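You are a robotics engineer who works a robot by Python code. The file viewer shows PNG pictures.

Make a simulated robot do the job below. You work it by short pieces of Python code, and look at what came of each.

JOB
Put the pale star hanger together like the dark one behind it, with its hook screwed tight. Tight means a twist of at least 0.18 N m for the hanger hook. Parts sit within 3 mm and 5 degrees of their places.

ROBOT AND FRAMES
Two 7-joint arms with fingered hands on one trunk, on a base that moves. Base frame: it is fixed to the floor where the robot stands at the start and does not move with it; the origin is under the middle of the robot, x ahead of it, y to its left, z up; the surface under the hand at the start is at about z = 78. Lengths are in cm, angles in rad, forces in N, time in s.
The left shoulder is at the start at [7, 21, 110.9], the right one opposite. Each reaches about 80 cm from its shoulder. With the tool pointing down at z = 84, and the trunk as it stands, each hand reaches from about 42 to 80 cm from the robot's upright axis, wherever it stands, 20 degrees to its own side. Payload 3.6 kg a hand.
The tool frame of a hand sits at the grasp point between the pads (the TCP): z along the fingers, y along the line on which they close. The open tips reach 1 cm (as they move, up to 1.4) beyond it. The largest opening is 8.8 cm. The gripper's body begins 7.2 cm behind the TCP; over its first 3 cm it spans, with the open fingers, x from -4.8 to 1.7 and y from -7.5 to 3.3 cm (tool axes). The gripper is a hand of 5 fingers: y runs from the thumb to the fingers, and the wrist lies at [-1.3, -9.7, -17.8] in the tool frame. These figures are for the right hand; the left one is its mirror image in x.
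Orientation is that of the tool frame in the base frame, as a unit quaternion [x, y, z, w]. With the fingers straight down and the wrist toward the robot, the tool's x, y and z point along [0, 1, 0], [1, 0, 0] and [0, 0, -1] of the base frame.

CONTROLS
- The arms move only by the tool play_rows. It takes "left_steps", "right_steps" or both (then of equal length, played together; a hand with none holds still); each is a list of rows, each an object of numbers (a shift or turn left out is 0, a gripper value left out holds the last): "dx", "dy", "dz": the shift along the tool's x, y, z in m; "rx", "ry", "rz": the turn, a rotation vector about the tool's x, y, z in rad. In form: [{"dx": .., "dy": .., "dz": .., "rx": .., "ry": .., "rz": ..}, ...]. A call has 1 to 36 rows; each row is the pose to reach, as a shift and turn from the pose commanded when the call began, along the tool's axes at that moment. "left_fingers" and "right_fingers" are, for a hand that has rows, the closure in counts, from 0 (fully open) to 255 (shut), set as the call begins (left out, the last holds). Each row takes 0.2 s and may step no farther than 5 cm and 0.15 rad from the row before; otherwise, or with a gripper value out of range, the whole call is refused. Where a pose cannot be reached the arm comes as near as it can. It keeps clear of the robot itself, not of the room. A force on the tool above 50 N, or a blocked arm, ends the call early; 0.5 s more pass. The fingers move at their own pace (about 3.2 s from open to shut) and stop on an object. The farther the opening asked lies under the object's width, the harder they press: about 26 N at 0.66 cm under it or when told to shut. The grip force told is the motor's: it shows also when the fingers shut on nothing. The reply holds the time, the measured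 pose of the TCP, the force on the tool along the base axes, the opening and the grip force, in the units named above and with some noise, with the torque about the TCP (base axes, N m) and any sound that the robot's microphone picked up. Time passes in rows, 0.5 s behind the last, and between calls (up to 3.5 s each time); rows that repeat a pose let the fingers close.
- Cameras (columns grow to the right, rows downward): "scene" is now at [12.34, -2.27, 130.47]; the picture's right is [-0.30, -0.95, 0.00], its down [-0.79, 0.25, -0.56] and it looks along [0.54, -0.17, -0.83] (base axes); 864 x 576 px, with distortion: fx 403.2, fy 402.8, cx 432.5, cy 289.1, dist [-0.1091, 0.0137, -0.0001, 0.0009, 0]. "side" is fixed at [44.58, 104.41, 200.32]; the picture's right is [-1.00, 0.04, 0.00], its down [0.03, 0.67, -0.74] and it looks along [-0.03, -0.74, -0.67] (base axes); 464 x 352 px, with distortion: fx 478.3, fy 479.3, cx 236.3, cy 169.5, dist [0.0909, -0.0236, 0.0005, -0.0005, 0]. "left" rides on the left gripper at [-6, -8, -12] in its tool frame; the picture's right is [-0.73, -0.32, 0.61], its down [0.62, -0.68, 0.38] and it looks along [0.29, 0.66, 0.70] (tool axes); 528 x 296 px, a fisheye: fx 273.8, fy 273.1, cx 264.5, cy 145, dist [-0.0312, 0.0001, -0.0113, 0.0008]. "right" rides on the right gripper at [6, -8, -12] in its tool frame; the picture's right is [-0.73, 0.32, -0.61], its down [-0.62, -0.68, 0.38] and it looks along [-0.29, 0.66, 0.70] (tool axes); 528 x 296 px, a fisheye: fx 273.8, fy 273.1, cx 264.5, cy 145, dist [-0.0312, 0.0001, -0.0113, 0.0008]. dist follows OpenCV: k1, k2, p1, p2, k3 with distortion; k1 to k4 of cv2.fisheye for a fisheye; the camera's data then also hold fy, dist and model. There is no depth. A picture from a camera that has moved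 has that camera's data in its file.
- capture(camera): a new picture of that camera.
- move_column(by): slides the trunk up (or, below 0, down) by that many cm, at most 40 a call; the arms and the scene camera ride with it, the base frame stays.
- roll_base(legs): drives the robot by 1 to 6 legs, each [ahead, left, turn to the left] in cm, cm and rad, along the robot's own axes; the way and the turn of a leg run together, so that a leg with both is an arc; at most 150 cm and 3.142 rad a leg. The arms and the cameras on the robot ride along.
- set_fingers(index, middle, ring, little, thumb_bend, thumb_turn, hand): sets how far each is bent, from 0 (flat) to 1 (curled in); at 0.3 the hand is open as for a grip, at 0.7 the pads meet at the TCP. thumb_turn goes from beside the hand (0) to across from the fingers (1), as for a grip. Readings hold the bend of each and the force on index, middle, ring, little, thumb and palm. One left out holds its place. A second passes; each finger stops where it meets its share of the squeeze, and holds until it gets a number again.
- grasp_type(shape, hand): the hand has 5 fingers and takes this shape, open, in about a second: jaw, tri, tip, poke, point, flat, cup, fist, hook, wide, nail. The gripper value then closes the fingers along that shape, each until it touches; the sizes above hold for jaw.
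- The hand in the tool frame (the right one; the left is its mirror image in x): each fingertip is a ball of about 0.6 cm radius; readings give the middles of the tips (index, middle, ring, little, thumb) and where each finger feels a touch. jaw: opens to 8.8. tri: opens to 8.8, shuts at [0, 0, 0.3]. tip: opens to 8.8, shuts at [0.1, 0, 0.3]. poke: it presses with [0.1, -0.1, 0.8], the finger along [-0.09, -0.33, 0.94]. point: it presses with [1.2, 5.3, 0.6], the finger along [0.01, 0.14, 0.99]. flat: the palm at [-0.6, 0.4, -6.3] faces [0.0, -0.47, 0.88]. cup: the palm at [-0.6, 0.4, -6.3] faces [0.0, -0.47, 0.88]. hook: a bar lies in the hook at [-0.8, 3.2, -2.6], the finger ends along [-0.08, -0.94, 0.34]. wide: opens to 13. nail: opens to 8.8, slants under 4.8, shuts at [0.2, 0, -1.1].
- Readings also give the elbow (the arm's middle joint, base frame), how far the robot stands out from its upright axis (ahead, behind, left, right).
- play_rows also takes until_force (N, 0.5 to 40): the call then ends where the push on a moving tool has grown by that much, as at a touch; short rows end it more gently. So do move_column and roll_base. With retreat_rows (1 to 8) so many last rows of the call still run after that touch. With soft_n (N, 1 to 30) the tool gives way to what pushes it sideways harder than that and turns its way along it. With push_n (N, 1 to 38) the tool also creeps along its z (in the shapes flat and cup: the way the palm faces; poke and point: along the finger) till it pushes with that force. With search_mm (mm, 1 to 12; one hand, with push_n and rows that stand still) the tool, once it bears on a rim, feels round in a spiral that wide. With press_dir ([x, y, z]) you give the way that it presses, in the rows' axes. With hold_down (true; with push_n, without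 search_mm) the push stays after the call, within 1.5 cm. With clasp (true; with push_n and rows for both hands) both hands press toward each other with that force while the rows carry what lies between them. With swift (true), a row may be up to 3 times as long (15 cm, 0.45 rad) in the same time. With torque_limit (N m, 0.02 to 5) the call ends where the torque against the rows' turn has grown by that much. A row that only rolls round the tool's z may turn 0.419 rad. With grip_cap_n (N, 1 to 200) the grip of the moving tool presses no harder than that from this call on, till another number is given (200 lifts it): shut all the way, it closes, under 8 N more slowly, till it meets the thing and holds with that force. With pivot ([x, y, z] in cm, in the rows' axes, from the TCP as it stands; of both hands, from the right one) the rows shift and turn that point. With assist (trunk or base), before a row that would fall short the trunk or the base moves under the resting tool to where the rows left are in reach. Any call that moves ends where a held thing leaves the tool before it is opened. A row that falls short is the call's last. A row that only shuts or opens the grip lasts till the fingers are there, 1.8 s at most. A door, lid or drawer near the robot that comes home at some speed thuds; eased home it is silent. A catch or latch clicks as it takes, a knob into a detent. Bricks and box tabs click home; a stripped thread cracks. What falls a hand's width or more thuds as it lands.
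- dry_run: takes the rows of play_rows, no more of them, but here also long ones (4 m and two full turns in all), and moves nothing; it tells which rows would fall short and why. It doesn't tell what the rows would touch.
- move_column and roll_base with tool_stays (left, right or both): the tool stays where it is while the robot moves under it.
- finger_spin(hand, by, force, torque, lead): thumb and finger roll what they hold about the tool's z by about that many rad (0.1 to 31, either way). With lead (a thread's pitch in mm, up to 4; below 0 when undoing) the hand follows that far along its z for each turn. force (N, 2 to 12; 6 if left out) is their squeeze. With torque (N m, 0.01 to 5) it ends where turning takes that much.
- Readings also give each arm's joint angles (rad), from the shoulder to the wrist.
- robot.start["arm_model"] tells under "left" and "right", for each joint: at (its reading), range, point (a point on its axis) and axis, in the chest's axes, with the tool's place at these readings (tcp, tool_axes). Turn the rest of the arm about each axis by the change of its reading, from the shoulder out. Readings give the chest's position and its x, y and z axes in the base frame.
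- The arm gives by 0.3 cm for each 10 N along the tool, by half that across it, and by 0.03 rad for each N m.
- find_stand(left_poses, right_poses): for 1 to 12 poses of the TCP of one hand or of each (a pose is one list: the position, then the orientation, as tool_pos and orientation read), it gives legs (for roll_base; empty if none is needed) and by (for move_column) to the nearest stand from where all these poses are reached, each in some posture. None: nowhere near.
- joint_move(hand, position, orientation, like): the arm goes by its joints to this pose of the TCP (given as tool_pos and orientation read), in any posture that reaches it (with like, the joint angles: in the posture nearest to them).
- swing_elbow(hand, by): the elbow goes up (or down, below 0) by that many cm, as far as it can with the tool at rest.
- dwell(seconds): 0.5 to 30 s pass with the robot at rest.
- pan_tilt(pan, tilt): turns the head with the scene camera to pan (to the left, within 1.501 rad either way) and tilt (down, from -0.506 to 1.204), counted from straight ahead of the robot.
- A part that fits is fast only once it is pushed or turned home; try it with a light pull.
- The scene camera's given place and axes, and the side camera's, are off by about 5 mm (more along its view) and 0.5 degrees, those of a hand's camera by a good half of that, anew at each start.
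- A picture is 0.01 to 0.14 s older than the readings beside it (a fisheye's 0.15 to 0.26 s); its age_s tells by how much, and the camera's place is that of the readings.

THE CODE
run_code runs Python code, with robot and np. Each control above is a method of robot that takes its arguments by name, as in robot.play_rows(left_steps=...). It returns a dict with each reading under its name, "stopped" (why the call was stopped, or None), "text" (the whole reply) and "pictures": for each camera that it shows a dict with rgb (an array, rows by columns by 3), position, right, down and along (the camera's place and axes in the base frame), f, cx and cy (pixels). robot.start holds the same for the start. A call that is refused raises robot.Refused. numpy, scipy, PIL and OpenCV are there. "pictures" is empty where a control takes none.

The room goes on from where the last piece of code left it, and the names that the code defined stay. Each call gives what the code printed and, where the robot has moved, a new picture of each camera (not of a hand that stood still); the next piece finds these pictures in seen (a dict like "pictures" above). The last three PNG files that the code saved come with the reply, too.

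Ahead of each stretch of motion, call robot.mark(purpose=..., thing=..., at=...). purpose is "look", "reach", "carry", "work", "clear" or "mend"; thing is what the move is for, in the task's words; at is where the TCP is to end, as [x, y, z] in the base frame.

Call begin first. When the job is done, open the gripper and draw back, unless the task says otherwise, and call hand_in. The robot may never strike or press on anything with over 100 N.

Request:
begin()

```text
The code runs in /workdir/runs/start0.
time: 0.0
left_tool_pos: [54.1, 17.78, 107.45]
left_orientation: [0.707, 0.708, 0.0, -0.001]
left_contact_force: [-0.7, 0.6, 0.2]
left_moment: [0.01, -0.01, 0.03]
left_width: 8.77
left_gripper_force: 0.0
left_shape: jaw
left_bend: [0.3, 0.3, 0.3, 0.3, 0.3, 0.97]
left_finger forces: [0.1, 0.0, 0.0, 0.0, 0.0, 0.1]
left_fingertips: [[-0.45, 4.94, 0.2], [0.88, 5.02, 0.31], [2.3, 5.0, 0.02], [3.53, 4.79, -1.59], [0.1, -4.94, 0.12]]
left_joint angles: [2.143, 0.846, -1.822, 1.888, 1.422, -1.297, 1.068]
left_elbow: [26.13, 41.93, 122.42]
right_tool_pos: [50.31, -26.51, 102.0]
right_orientation: [0.707, 0.707, -0.001, -0.001]
right_contact_force: [1.0, 0.3, -0.1]
right_moment: [0.06, 0.0, 0.01]
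right_width: 8.76
right_gripper_force: 0.2
right_shape: jaw
right_bend: [0.3, 0.3, 0.3, 0.3, 0.3, 0.97]
right_finger forces: [0.0, 0.1, 0.0, 0.0, 0.0, 0.0]
right_fingertips: [[0.51, 4.86, 0.22], [-0.86, 4.98, 0.27], [-2.32, 5.01, 0.02], [-3.58, 4.85, -1.69], [0.03, -4.97, 0.13]]
right_joint angles: [1.627, 1.187, -1.326, 2.087, -1.911, 1.412, -2.243]
right_elbow: [21.16, -48.5, 112.33]
trunk travel left (down, up): [-64.4, 29.6]
robot x, y, heading: [0.26, 0.06, 0.001]
stands out: [60.4, 26.7, 49.1, 55.4]
chest position: [0.33, 0.01, 110.8]
chest axes: [[1.0, 0.0, -0.0026], [0.0, 1.0, 0.0003], [0.0026, -0.0003, 1.0]]
head pan, tilt: [-0.307, 0.97]
at 0 s; pictures: scene, right, left, side
```

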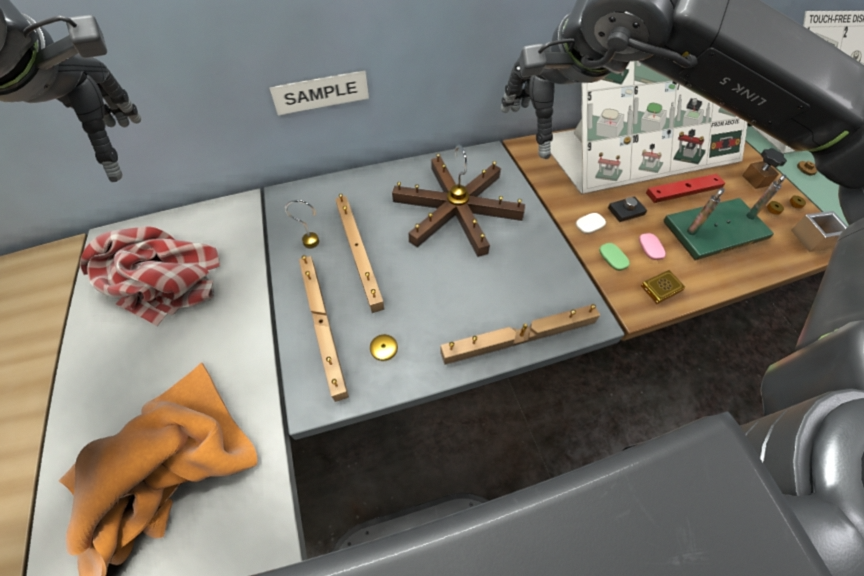

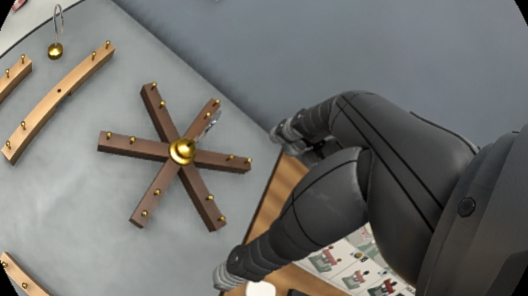

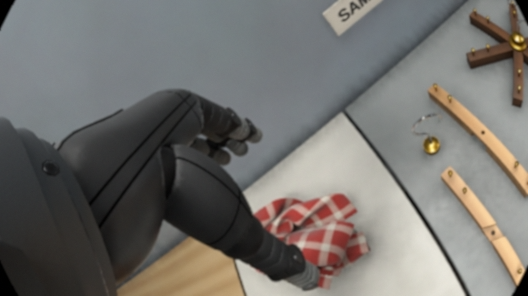

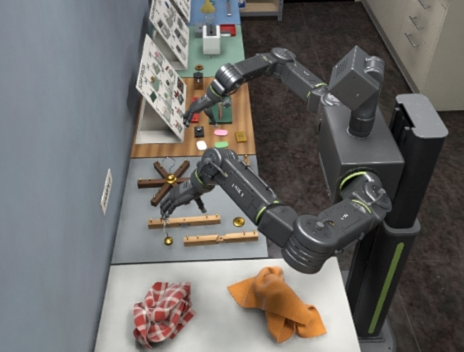

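```python
import cv2, numpy as np
from PIL import Image
print(robot.start.keys())
P=robot.start['pictures']
for k,v in P.items():
    print(k,{a:(b if a!='rgb' else b.shape) for a,b in v.items()})
print(robot.start['arm_model'])
def crop(img,x0,y0,x1,y1,s,name):
    c=img[y0:y1,x0:x1]
    c=cv2.resize(c,None,fx=s,fy=s,interpolation=cv2.INTER_CUBIC)
    Image.fromarray(c).save(name)
im=P['scene']['rgb']
crop(im,270,180,420,410,5,'a.png')
crop(im,380,135,540,265,7,'b.png')
crop(im,430,290,610,375,7,'c.png')
```

```text
dict_keys(['stopped', 'text', 'time', 'left_tool_pos', 'left_orientation', 'left_contact_force', 'left_moment', 'left_width', 'left_gripper_force', 'left_shape', 'left_bend', 'left_finger forces', 'left_fingertips', 'left_joint angles', 'left_elbow', 'right_tool_pos', 'right_orientation', 'right_contact_force', 'right_moment', 'right_width', 'right_gripper_force', 'right_shape', 'right_bend', 'right_finger forces', 'right_fingertips', 'right_joint angles', 'right_elbow', 'trunk travel left (down, up)', 'robot x, y, heading', 'stands out', 'chest position', 'chest axes', 'head pan, tilt', 'pictures', 'arm_model'])
scene {'position': array([ 12.34,  -2.27, 130.47]), 'right': array([-3.031e-01, -9.529e-01,  5.000e-04]), 'down': array([-0.7878,  0.2503, -0.5628]), 'along': array([ 0.5362, -0.171 , -0.8266]), 'f': 403.2, 'cx': 432.5, 'cy': 289.1, 'fy': 402.8, 'dist': array([-1.091e-01,  1.370e-02, -1.000e-04,  9.000e-04,  0.000e+00]), 'model': 'radial', 'age_s': 0.044, 'rgb': (576, 864, 3)}
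right {'position': array([ 42.4 , -20.4 , 114.15]), 'right': array([ 0.324 , -0.7258,  0.6069]), 'down': array([-0.6812, -0.6241, -0.3827]), 'along': array([ 0.6565, -0.2895, -0.6966]), 'f': 273.8, 'cx': 264.5, 'cy': 145.0, 'fy': 273.1, 'dist': array([-0.0312,  0.0001, -0.0113,  0.0008]), 'model': 'fisheye', 'age_s': 0.221, 'rgb': (296, 528, 3)}
left {'position': array([ 46.05,  11.8 , 119.41]), 'right': array([-0.3232, -0.7271, -0.6057]), 'down': array([-0.6826,  0.6223, -0.383 ]), 'along': array([ 0.6554,  0.2897, -0.6975]), 'f': 273.8, 'cx': 264.5, 'cy': 145.0, 'fy': 273.1, 'dist': array([-0.0312,  0.0001, -0.0113,  0.0008]), 'model': 'fisheye', 'age_s': 0.211, 'rgb': (296, 528, 3)}
side {'position': array([ 44.58, 104.41, 200.32]), 'right': array([-0.999 ,  0.0446,  0.    ]), 'down': array([ 0.03  ,  0.6714, -0.7405]), 'along': array([-0.033 , -0.7397, -0.6721]), 'f': 478.3, 'cx': 236.3, 'cy': 169.5, 'fy': 479.3, 'dist': array([ 0.0909, -0.0236,  0.0005, -0.0005,  0.    ]), 'model': 'radial', 'age_s': 0.025, 'rgb': (352, 464, 3)}
{'left': {'at': [2.14344, 0.84666, -1.82195, 1.88862, 1.42332, -1.29608, 1.06884], 'range': [[-1.15192, 2.96706], [-0.40143, 2.56563], [-2.56563, 2.56563], [0.03491, 2.51327], [-2.86234, 2.86234], [-1.41372, 1.41372], [-3.00197, 3.00197]], 'point': [[6.71, 14.27, 0.03], [6.71, 21.07, 0.03], [11.82, 27.96, 3.34], [25.93, 42.18, 11.62], [33.11, 35.81, 13.39], [43.66, 19.1, 14.67], [46.99, 19.1, 10.29]], 'axis': [[0.0, -1.0, 0.0003], [-0.5441, 0.0003, 0.839], [-0.5558, -0.7492, -0.3602], [0.3709, 0.1643, -0.914], [-0.533, 0.8436, -0.0646], [-0.6977, -0.4815, -0.5304], [-0.6053, 0.0002, 0.796]], 'slides': [False, False, False, False, False, False, False], 'tcp': [53.43, 17.84, -3.07], 'tool_axes': [[-0.0002, 1.0, -0.0004], [1.0, 0.0002, 0.0043],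 [0.0043, -0.0004, -1.0]]}, 'right': {'at': [1.62717, 1.18717, -1.32628, 2.08689, -1.91114, 1.41162, -2.24188], 'range': [[-1.15192, 2.96706], [-0.40143, 2.56563], [-2.56563, 2.56563], [0.03491, 2.51327], [-2.86234, 2.86234], [-1.41372, 1.41372], [-3.00197, 3.00197]], 'point': [[6.71, -14.2, 0.04], [6.71, -20.99, 0.04], [10.15, -29.52, 0.25], [20.75, -48.38, 1.58], [28.41, -43.0, 4.35], [39.98, -27.68, 9.2], [43.31, -27.68, 4.83]], 'axis': [[0.0, -1.0, 0.0003], [0.0589, -0.0003, -0.9983], [0.3737, -0.9273, 0.0224], [-0.2813, -0.0903, 0.9554], [0.5844, 0.7735, 0.2452], [-0.6236, 0.6214, -0.4742], [0.6053, 0.0, -0.796]], 'slides': [False, False, False, False, False, False, False], 'tcp': [49.74, -26.42, -8.54], 'tool_axes': [[-0.0004, 1.0, -0.0003], [1.0, 0.0004, 0.0043], [0.0043, -0.0003, -1.0]]}}
at 0 s; pictures: a.png, b.png, c.png
```

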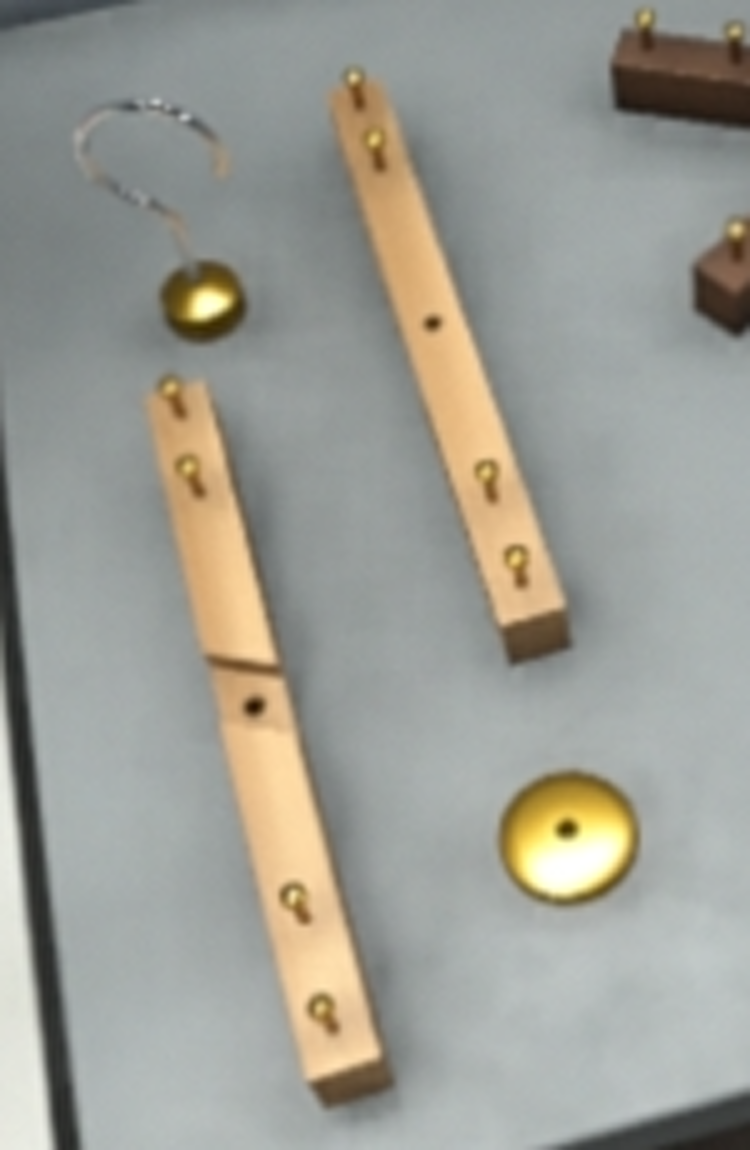

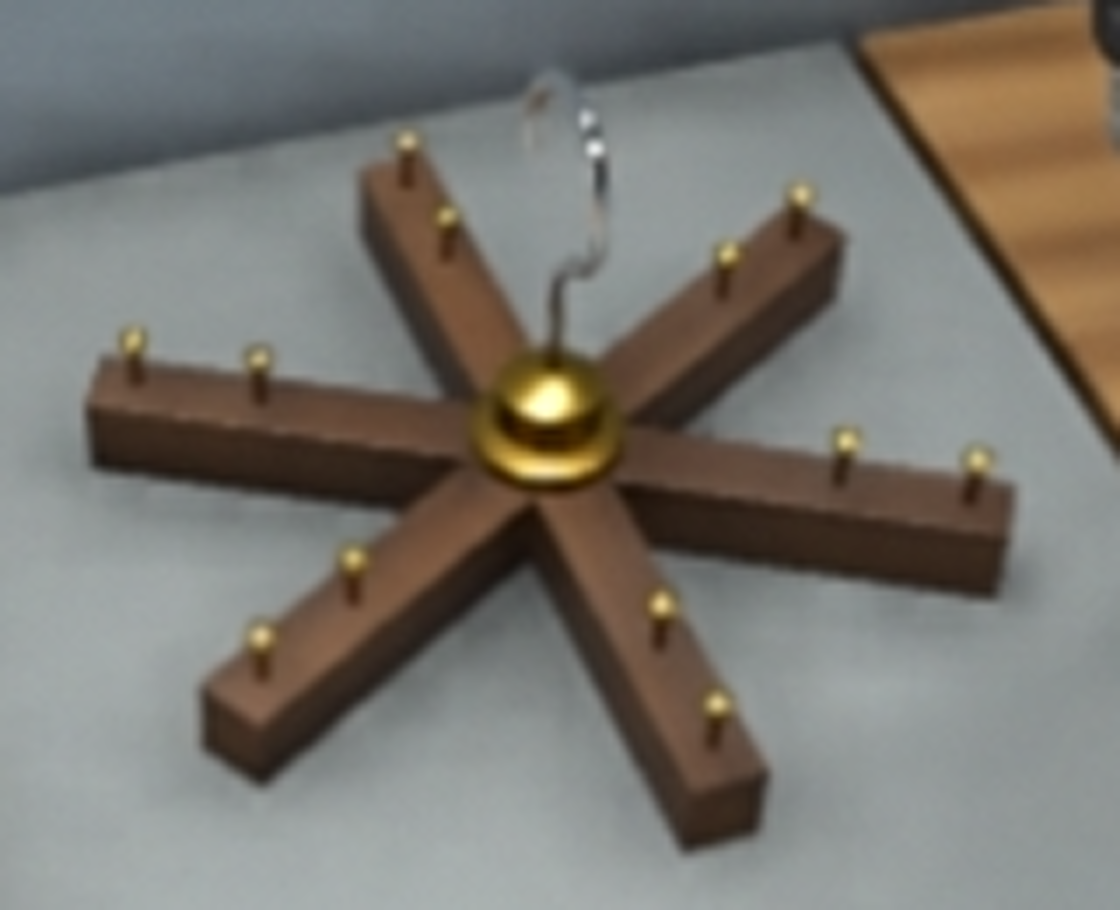

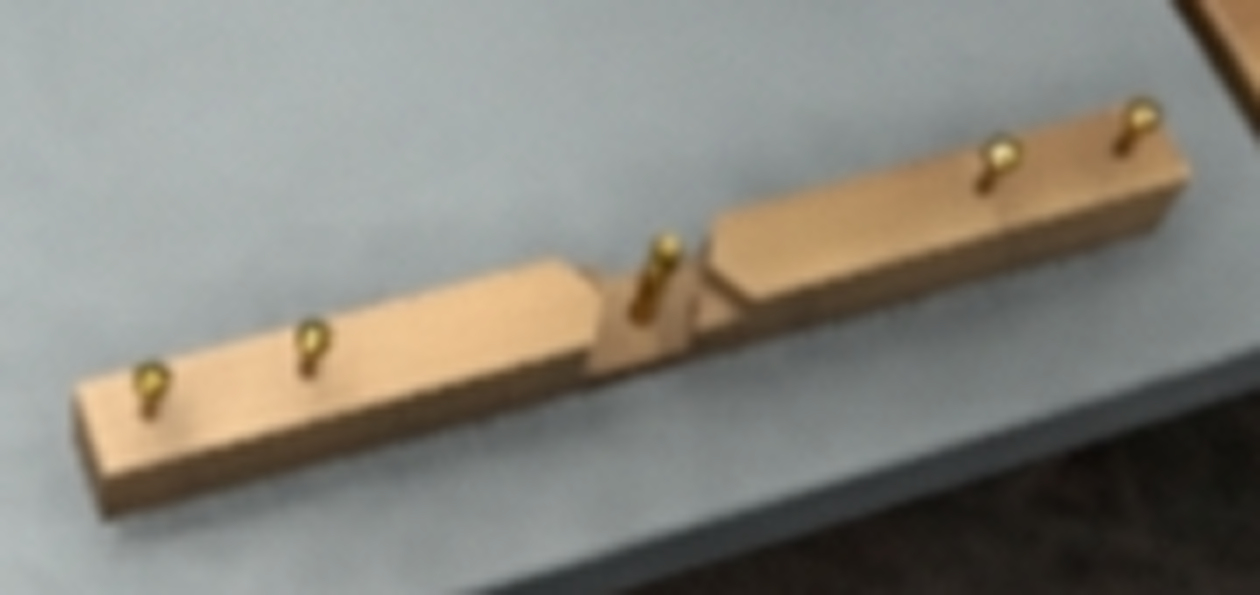

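```python
from scipy.spatial.transform import Rotation as Rot
def cap(cam,n=1):
    ims=[]
    for i in range(n):
        r=robot.capture(camera=cam)
        p=r['pictures'][cam]
        ims.append(p['rgb'].astype(np.float32))
    p=dict(p); p['rgb']=np.clip(np.mean(ims,0)+0.5,0,255).astype(np.uint8); p['f32']=np.mean(ims,0)
    return p
def K_(p): return np.array([[p['f'],0,p['cx']],[0,p['fy'],p['cy']],[0,0,1.]])
def Rc(p):
    R=np.array([p['right'],p['down'],p['along']],float)
    u,s,vt=np.linalg.svd(R); return u@vt
def ray(p,uv):
    uv=np.array(uv,float).reshape(-1,1,2)
    if p['model']=='fisheye':
        n=cv2.fisheye.undistortPoints(uv,K_(p),np.array(p['dist'],float))
    else:
        n=cv2.undistortPointsIter(uv,K_(p),np.array(p['dist'],float),None,None,(3,100,1e-9))
    n=n.reshape(-1,2)
    d=np.c_[n,np.ones(len(n))]@Rc(p)
    d/=np.linalg.norm(d,axis=1,keepdims=True)
    return d
def onz(p,uv,z):
    d=ray(p,uv); o=np.array(p['position'],float)
    t=(z-o[2])/d[:,2]
    r=o+d*t[:,None]
    return r[0] if len(r)==1 else r
def proj(p,X):
    X=np.array(X,float).reshape(-1,3)
    c=(X-np.array(p['position']))@Rc(p).T
    if p['model']=='fisheye':
        uv,_=cv2.fisheye.projectPoints(c.reshape(-1,1,3),np.zeros(3),np.zeros(3),K_(p),np.array(p['dist'],float))
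    else:
        uv,_=cv2.projectPoints(c.reshape(-1,1,3),np.zeros(3),np.zeros(3),K_(p),np.array(p['dist'],float))
    return uv.reshape(-1,2)
def tri(obs):
    A=np.zeros((3,3));b=np.zeros(3)
    for p,uv in obs:
        d=ray(p,uv)[0];o=np.array(p['position'],float)
        M=np.eye(3)-np.outer(d,d);A+=M;b+=M@o
    X=np.linalg.solve(A,b)
    res=[np.linalg.norm(np.cross(X-np.array(p['position']),ray(p,uv)[0])) for p,uv in obs]
    return X,np.round(res,2)
np.set_printoptions(precision=3,suppress=True)
import time
t=time.time()
S0=cap('scene',8); R0=cap('right',8); L0=cap('left',8); D0=cap('side',8)
print(time.time()-t, robot.capture(camera='side')['text'])
def cropg(img,x0,y0,x1,y1,s,name=None,step=10):
    c=img[y0:y1,x0:x1]
    c=cv2.resize(c,None,fx=s,fy=s,interpolation=cv2.INTER_CUBIC)
    c=np.ascontiguousarray(np.clip(c,0,255).astype(np.uint8))
    for x in range((x0//step+1)*step,x1,step):
        X=int((x-x0+0.5)*s); cv2.line(c,(X,0),(X,8),(255,0,0),1); cv2.putText(c,str(x),(X-12,20),0,0.4,(255,0,0),1)
    for y in range((y0//step+1)*step,y1,step):
        Y=int((y-y0+0.5)*s); cv2.line(c,(0,Y),(8,Y),(255,0,0),1); cv2.putText(c,str(y),(10,Y+4),0,0.4,(255,0,0),1)
    if name: Image.fromarray(c).save(name)
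    return c
cropg(S0['f32'],495,310,555,355,18,'a.png')
cropg(L0['f32'],400,70,528,296,5,'b.png')
cropg(R0['f32'],0,0,260,240,5,'c.png')
```

```text
10.513574361801147 taken
at 0 s; pictures: a.png, b.png, c.png
```

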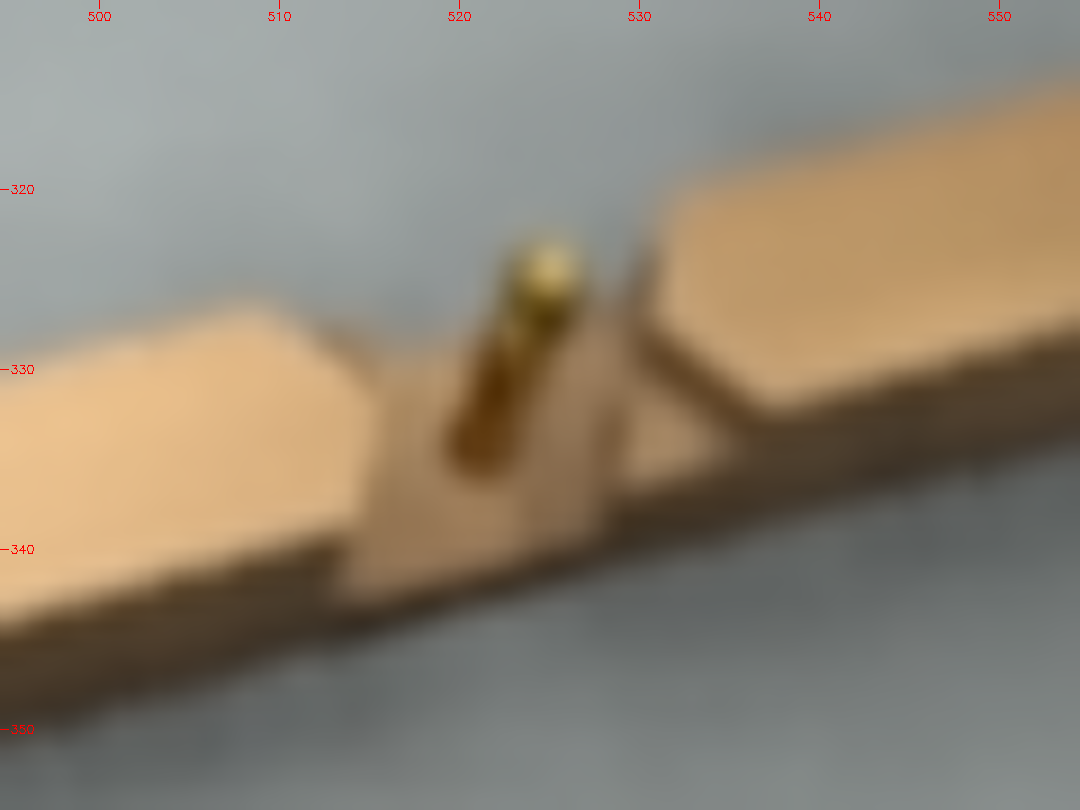

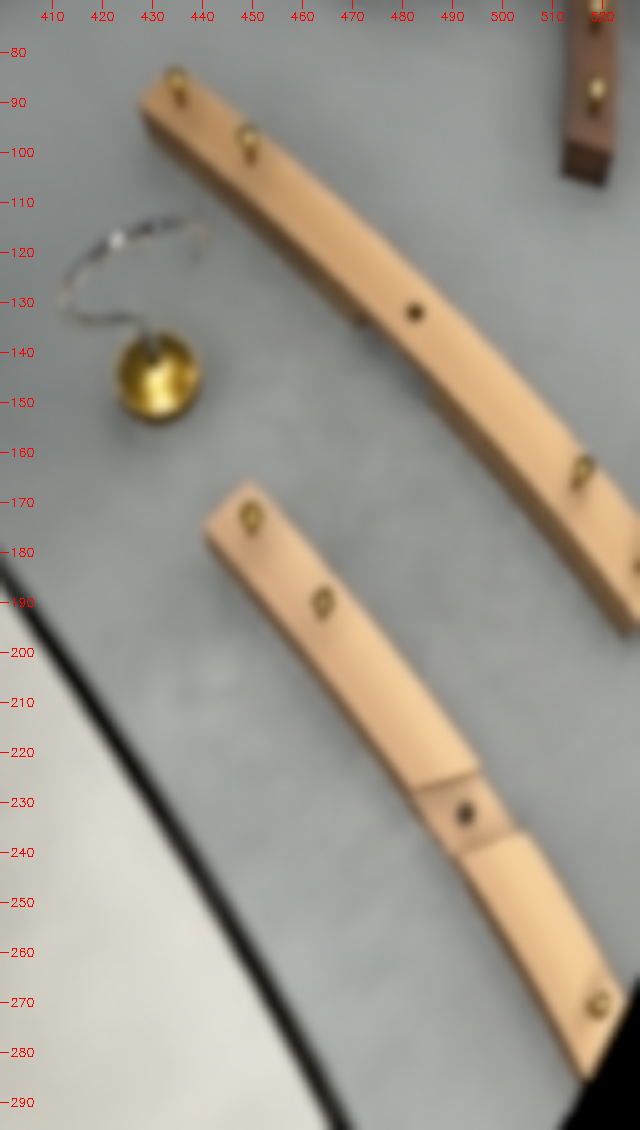

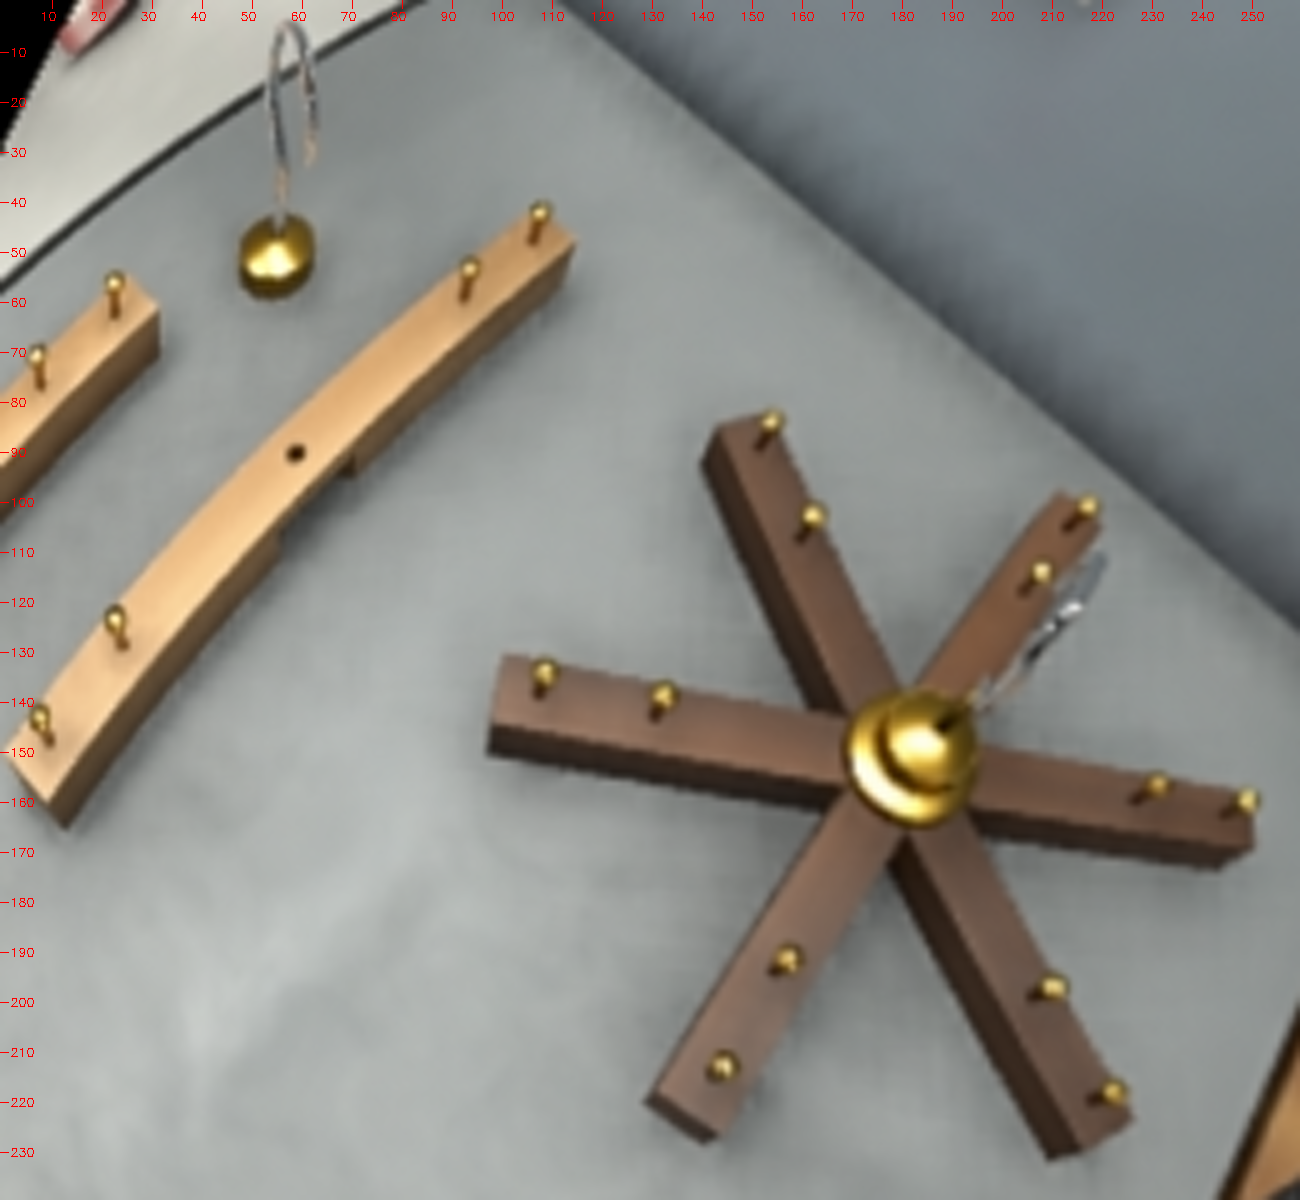

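```python
cropg(S0['f32'],275,185,395,325,9,'a.png')
cropg(S0['f32'],295,300,410,410,10,'b.png')
cropg(D0['f32'],130,145,275,260,9,'c.png')
```

```text
at 0 s; pictures: a.png, b.png, c.png
```

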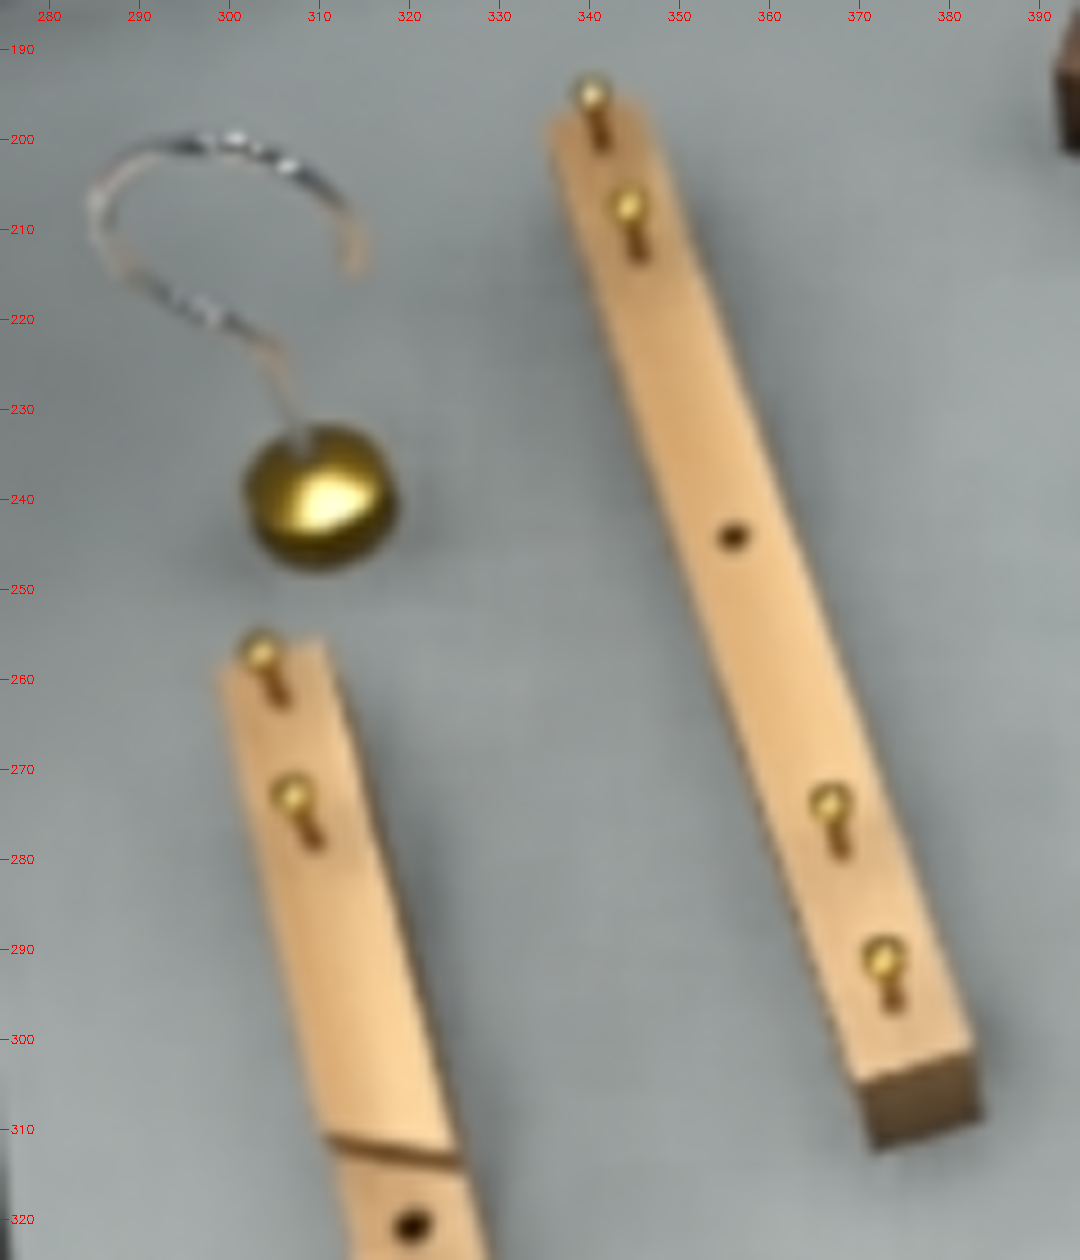

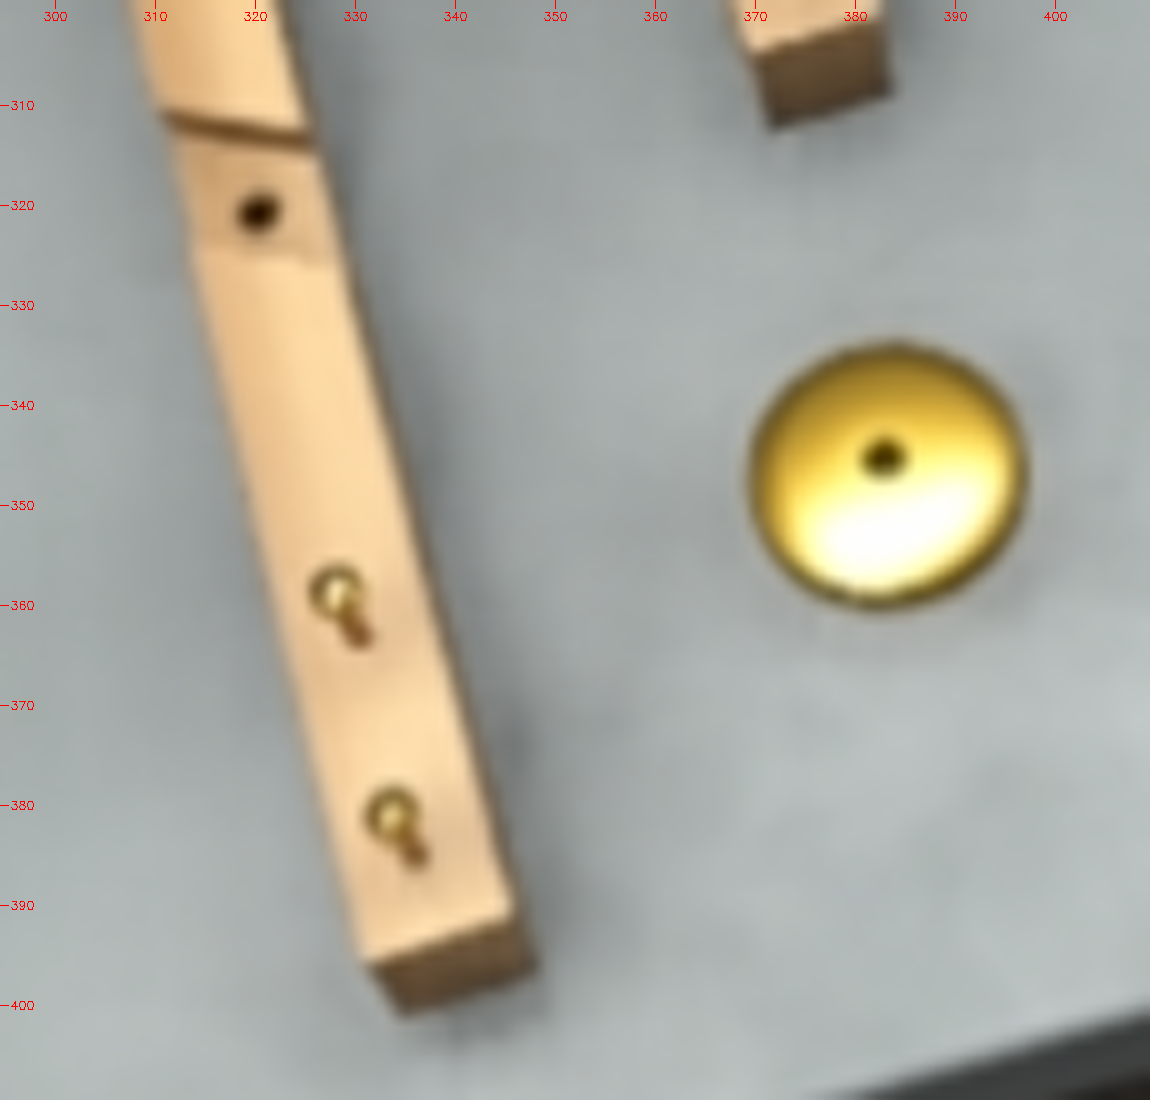

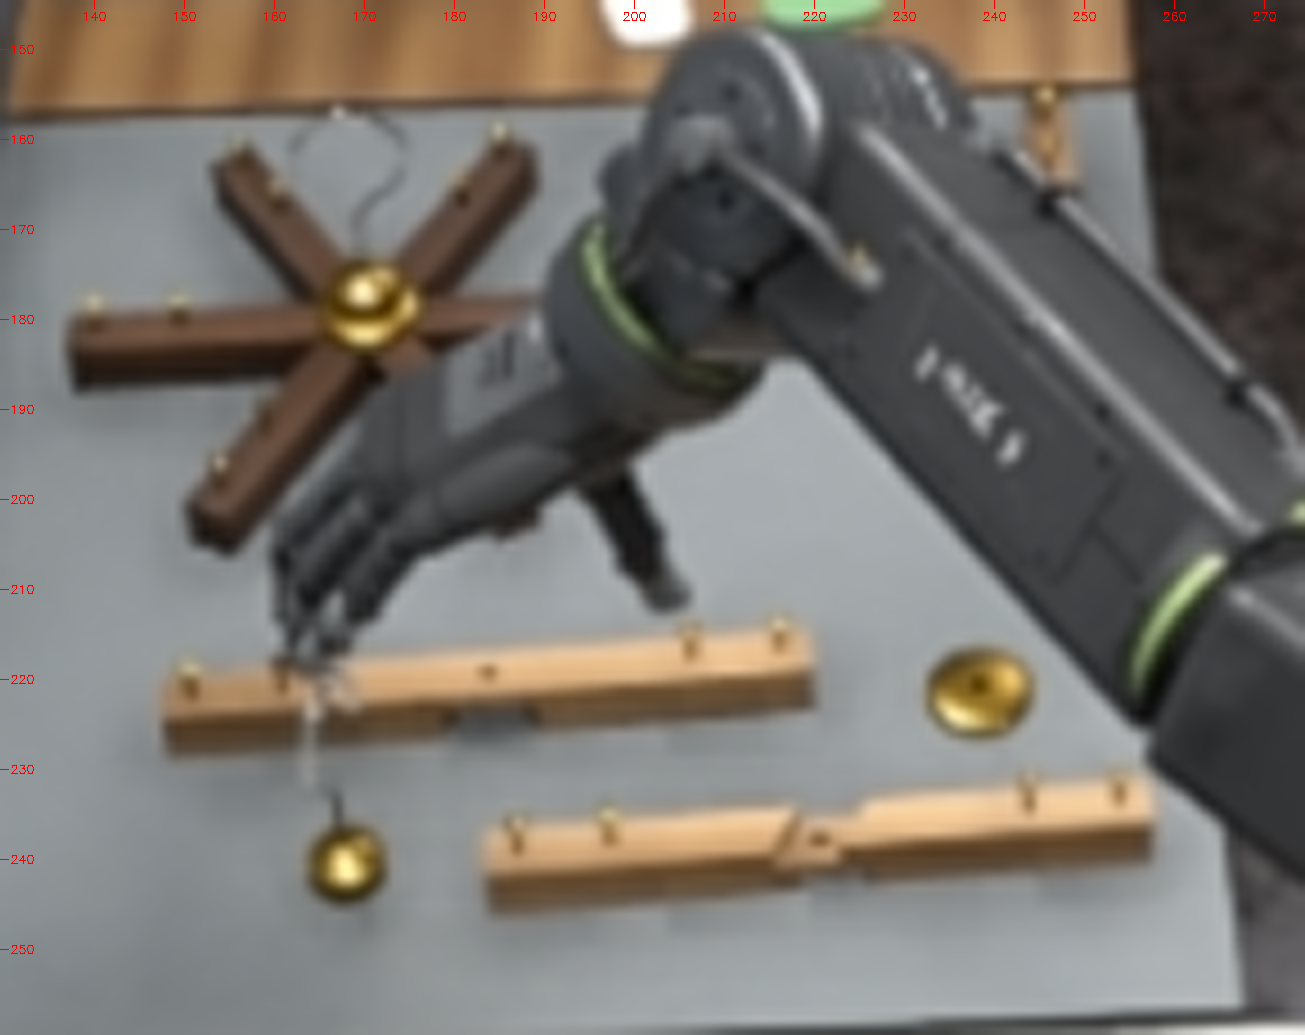

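```python
def cp(x0,y0,s): return lambda X,Y:(x0+X/s-0.5,y0+Y/s-0.5)
sa=cp(275,185,9); sb=cp(295,300,10); l=cp(400,70,5); r=cp(0,0,5); d=cp(130,145,9); ss=cp(380,135,7); sc=cp(430,290,7)
OB={
'T1':{'S':sa(591,95),'L':l(177,80),'R':r(540,212),'D':d(189,672)},
'T2':{'S':sa(628,206),'L':l(248,137),'R':r(470,268)},
'Th':{'S':sa(733,537),'L':l(415,313),'R':r(296,453),'D':d(488,672)},
'T3':{'S':sa(830,804),'L':l(583,469),'R':r(115,619),'D':d(690,633)},
'T4':{'S':sa(883,959),'R':r(40,717),'D':d(779,626)},
'M1':{'S':sa(261,652),'L':l(252,515),'R':r(115,283),'D':d(516,827)},
'M2':{'S':sa(294,795),'L':l(323,602),'R':r(37,356),'D':d(609,820)},
'Mh':{'S':sa(412,1226),'L':l(465,814),'D':d(820,838)},
'M3':{'S':sb(336,592),'L':l(599,1004),'D':d(1028,785)},
'M4':{'S':sb(392,814),'D':d(1119,778)},
'Dh':{'S':sb(884,457),'D':d(980,682)},
'Hb':{'S':sa(321,497),'L':l(158,377),'R':r(277,256),'D':d(346,864)},
'Sa1':{'S':ss(133,342),'R':r(771,422),'D':d(220,465)},
'Sa2':{'S':ss(259,359),'R':r(813,516)},
'Sb1':{'S':ss(406,144),'R':r(1087,507),'D':d(93,306)},
'Sb2':{'S':ss(447,217),'R':r(1041,571),'D':d(179,303)},
'Sc1':{'S':ss(800,196),'R':r(1247,801)},
'Sc2':{'S':ss(728,256),'R':r(1158,785)},
'Sd1':{'S':ss(978,462),'R':r(1113,1091),'D':d(500,134)},
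'Sd2':{'S':ss(847,442),'R':r(1053,987)},
'Se1':{'S':ss(717,706),'R':r(723,1067)},
'Se2':{'S':ss(662,605),'R':r(788,959)},
'Sf1':{'S':ss(260,638),'R':r(545,673)},
'Sf2':{'S':ss(353,560),'R':r(664,695)},
}
CM={'S':S0,'L':L0,'R':R0,'D':D0}
for k,o in OB.items():
    print(k,*tri([(CM[c],uv) for c,uv in o.items()]))
from scipy.optimize import least_squares
def adj(p,x):
    q=dict(p); R=Rot.from_rotvec(x[3:6]).as_matrix()@Rc(p)
    q['position']=np.array(p['position'])+x[:3]@Rc(p); q['right'],q['down'],q['along']=R
    return q
keys=list(OB); cams='SLRD'
sig={'S':(0.4,0.007),'D':(0.4,0.007),'L':(0.22,0.005),'R':(0.22,0.005)}
X0=np.array([tri([(CM[c],uv) for c,uv in OB[k].items()])[0] for k in keys])
def res(x):
    out=[]
    C={c:adj(CM[c],x[6*i:6*i+6]) for i,c in enumerate(cams)}
    for i,c in enumerate(cams): out+=list(x[6*i:6*i+3]/sig[c][0])+list(x[6*i+3:6*i+6]/sig[c][1])
    X=x[25:].reshape(-1,3)
    for j,k in enumerate(keys):
        for c,uv in OB[k].items(): out+=list((proj(C[c],X[j])[0]-uv)/(0.3 if k!='Hb' else 1))
        if k[-1] in '1234': out.append((X[j,2]-x[24])/0.02)
    return np.array(out)
sol=least_squares(res,np.r_[np.zeros(24),81,X0.ravel()])
print(sol.cost,sol.x[:24].reshape(4,6),sol.x[24])
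XX=dict(zip(keys,sol.x[25:].reshape(-1,3)))
for k in keys: print(k,XX[k])
CA={c:adj(CM[c],sol.x[6*i:6*i+6]) for i,c in enumerate(cams)}
CX={c:sol.x[6*i:6*i+6] for i,c in enumerate(cams)}
J=sol.jac; cov=np.linalg.inv(J.T@J); print(np.sqrt(np.diag(cov))[:31])
```

```text
T1 [67.82  -3.044 81.748] [0.19 0.47 0.06 0.29]
T2 [64.227 -3.227 82.045] [0.21 0.25 0.21]
Th [56.976 -3.608 80.441] [0.23 0.43 0.1  0.36]
T3 [49.454 -3.97  81.872] [0.23 0.4  0.12 0.34]
T4 [46.325 -4.116 81.742] [0.22 0.19 0.23]
M1 [55.658  4.849 81.797] [0.24 0.43 0.09 0.26]
M2 [52.344  4.709 81.818] [0.22 0.41 0.1  0.29]
Mh [44.79   4.378 80.017] [0.14 0.36 0.4 ]
M3 [37.377  4.011 82.195] [0.14 0.32 0.35]
M4 [34.287  3.909 81.993] [0.18 0.18]
Dh [38.883 -3.42  79.054] [0.23 0.23]
Hb [61.953  3.726 78.643] [0.24 0.44 0.08 0.31]
Sa1 [ 67.823 -13.598  81.698] [0.09 0.07 0.1 ]
Sa2 [ 66.405 -16.523  81.413] [0.07 0.07]
Sb1 [ 73.662 -22.896  81.582] [0.12 0.04 0.09]
Sb2 [ 70.28  -22.959  81.58 ] [0.1  0.06 0.06]
Sc1 [ 69.175 -32.859  80.733] [0.08 0.08]
Sc2 [ 67.434 -29.996  80.685] [0.06 0.06]
Sd1 [ 57.752 -32.956  81.233] [0.22 0.13 0.2 ]
Sd2 [ 59.344 -30.005  81.092] [0.13 0.13]
Se1 [ 51.852 -23.499  81.23 ] [0.18 0.18]
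Se2 [ 55.267 -23.419  81.224] [0.16 0.16]
Sf1 [ 57.098 -13.867  81.265] [0.11 0.11]
Sf2 [ 58.869 -16.72   81.302] [0.09 0.09]
8.16087675345548 [[ 0.299 -0.225 -0.102  0.005 -0.001  0.008]
 [-0.074 -0.053  0.036 -0.002  0.002  0.001]
 [-0.154  0.056 -0.003  0.003  0.003 -0.001]
 [ 0.008 -0.047  0.007  0.    -0.004 -0.002]] 81.84325417181404
T1 [67.491 -3.091 81.844]
T2 [64.239 -3.271 81.845]
Th [56.729 -3.667 80.453]
T3 [49.251 -4.054 81.847]
T4 [45.959 -4.231 81.843]
M1 [55.427  4.756 81.84 ]
M2 [52.123  4.614 81.84 ]
Mh [44.609  4.192 79.681]
M3 [37.176  3.788 81.843]
M4 [33.895  3.621 81.843]
Dh [38.462 -3.692 78.959]
Hb [61.696  3.659 78.65 ]
Sa1 [ 67.286 -13.632  81.847]
Sa2 [ 65.705 -16.548  81.845]
Sb1 [ 72.984 -22.809  81.843]
Sb2 [ 69.655 -22.887  81.845]
Sc1 [ 67.844 -32.321  81.843]
Sc2 [ 66.129 -29.541  81.842]
Sd1 [ 57.061 -32.62   81.841]
Sd2 [ 58.593 -29.737  81.844]
Se1 [ 51.341 -23.44   81.843]
Se2 [ 54.678 -23.346  81.844]
Sf1 [ 56.485 -13.964  81.841]
Sf2 [ 58.244 -16.759  81.843]
[0.222 0.216 0.189 0.003 0.003 0.003 0.169 0.174 0.164 0.003 0.004 0.004
 0.174 0.175 0.163 0.003 0.003 0.003 0.356 0.351 0.381 0.002 0.002 0.003
 0.222 0.211 0.191 0.222 0.204 0.188 0.223]
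at 0 s; pictures: none, as the robot has not moved
```

```python
def ortho(p,xc,yc,z,hx,hy,s=60,name=None,grid=1):
    # up = +x, left = +y
    H=int(2*hx*s);W=int(2*hy*s)
    xs=xc+hx-(np.arange(H)+0.5)/s; ys=yc+hy-(np.arange(W)+0.5)/s
    Xg,Yg=np.meshgrid(xs,ys,indexing='ij')
    uv=proj(p,np.c_[Xg.ravel(),Yg.ravel(),np.full(Xg.size,z)]).reshape(H,W,2).astype(np.float32)
    src=p.get('f32',p['rgb']).astype(np.float32)
    o=np.clip(cv2.remap(src,uv[...,0],uv[...,1],cv2.INTER_CUBIC),0,255).astype(np.uint8).copy()
    for x in np.arange(np.ceil(xc-hx),xc+hx,grid):
        Y=int((xc+hx-x)*s); cv2.line(o,(0,Y),(10,Y),(255,0,0),1); cv2.putText(o,'%g'%x,(12,Y+4),0,0.4,(255,0,0),1)
        for y in np.arange(np.ceil(yc-hy),yc+hy,grid):
            cv2.circle(o,(int((yc+hy-y)*s),Y),1,(0,0,255),-1)
    for y in np.arange(np.ceil(yc-hy),yc+hy,grid):
        X=int((yc+hy-y)*s); cv2.line(o,(X,0),(X,10),(255,0,0),1); cv2.putText(o,'%g'%y,(X-10,22),0,0.4,(255,0,0),1)
    if name: Image.fromarray(o).save(name)
    return o
S=CA['S']
for n,uv in dict(B1=sc(151,381),B2=sc(311,338),B3=sc(1000,154),B4=sc(1141,116)).items(): print(n,onz(S,uv,81.84))
z=80.4
for n,uv in dict(a=sb(365,963),b=sb(516,913),c=sa(855,1085),d=sa(973,1048)).items(): print(n,onz(S,uv,z))
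for z in (78,78.3,78.6):
  for n,uv in dict(a=sb(398,1020),b=sb(540,970),c=sa(873,1153),d=sa(985,1118)).items(): print(z,n,onz(S,uv,z))
ortho(S,34,-20.5,80.4,3.5,13.5,50,'a.png')
o1=ortho(S,44.6,4.2,80.4,3,3,100); o2=ortho(CA['L'],44.6,4.2,80.4,3,3,100)
Image.fromarray(np.hstack([o1,o2])).save('b.png')
o1=ortho(S,38.5,-3.7,78.4,3,3,100); o2=ortho(S,34,-20.5,80.4,3,3,100)
Image.fromarray(np.hstack([o1,o2])).save('c.png')
```

```text
B1 [ 34.504 -12.417  81.84 ]
B2 [ 34.459 -15.674  81.84 ]
B3 [ 34.146 -30.632  81.84 ]
B4 [ 34.068 -33.939  81.84 ]
a [32.615  4.503 80.4  ]
b [32.725  2.485 80.4  ]
c [44.653 -3.297 80.4  ]
d [44.784 -5.309 80.4  ]
78 a [32.667  4.551 78.   ]
78 b [32.811  2.57  78.   ]
78 c [44.782 -3.331 78.   ]
78 d [44.9   -5.307 78.   ]
78.3 a [32.551  4.511 78.3  ]
78.3 b [32.695  2.541 78.3  ]
78.3 c [44.597 -3.327 78.3  ]
78.3 d [44.715 -5.291 78.3  ]
78.6 a [32.436  4.47  78.6  ]
78.6 b [32.578  2.511 78.6  ]
78.6 c [44.413 -3.323 78.6  ]
78.6 d [44.53  -5.276 78.6  ]
at 0 s; pictures: a.png, b.png, c.png
```

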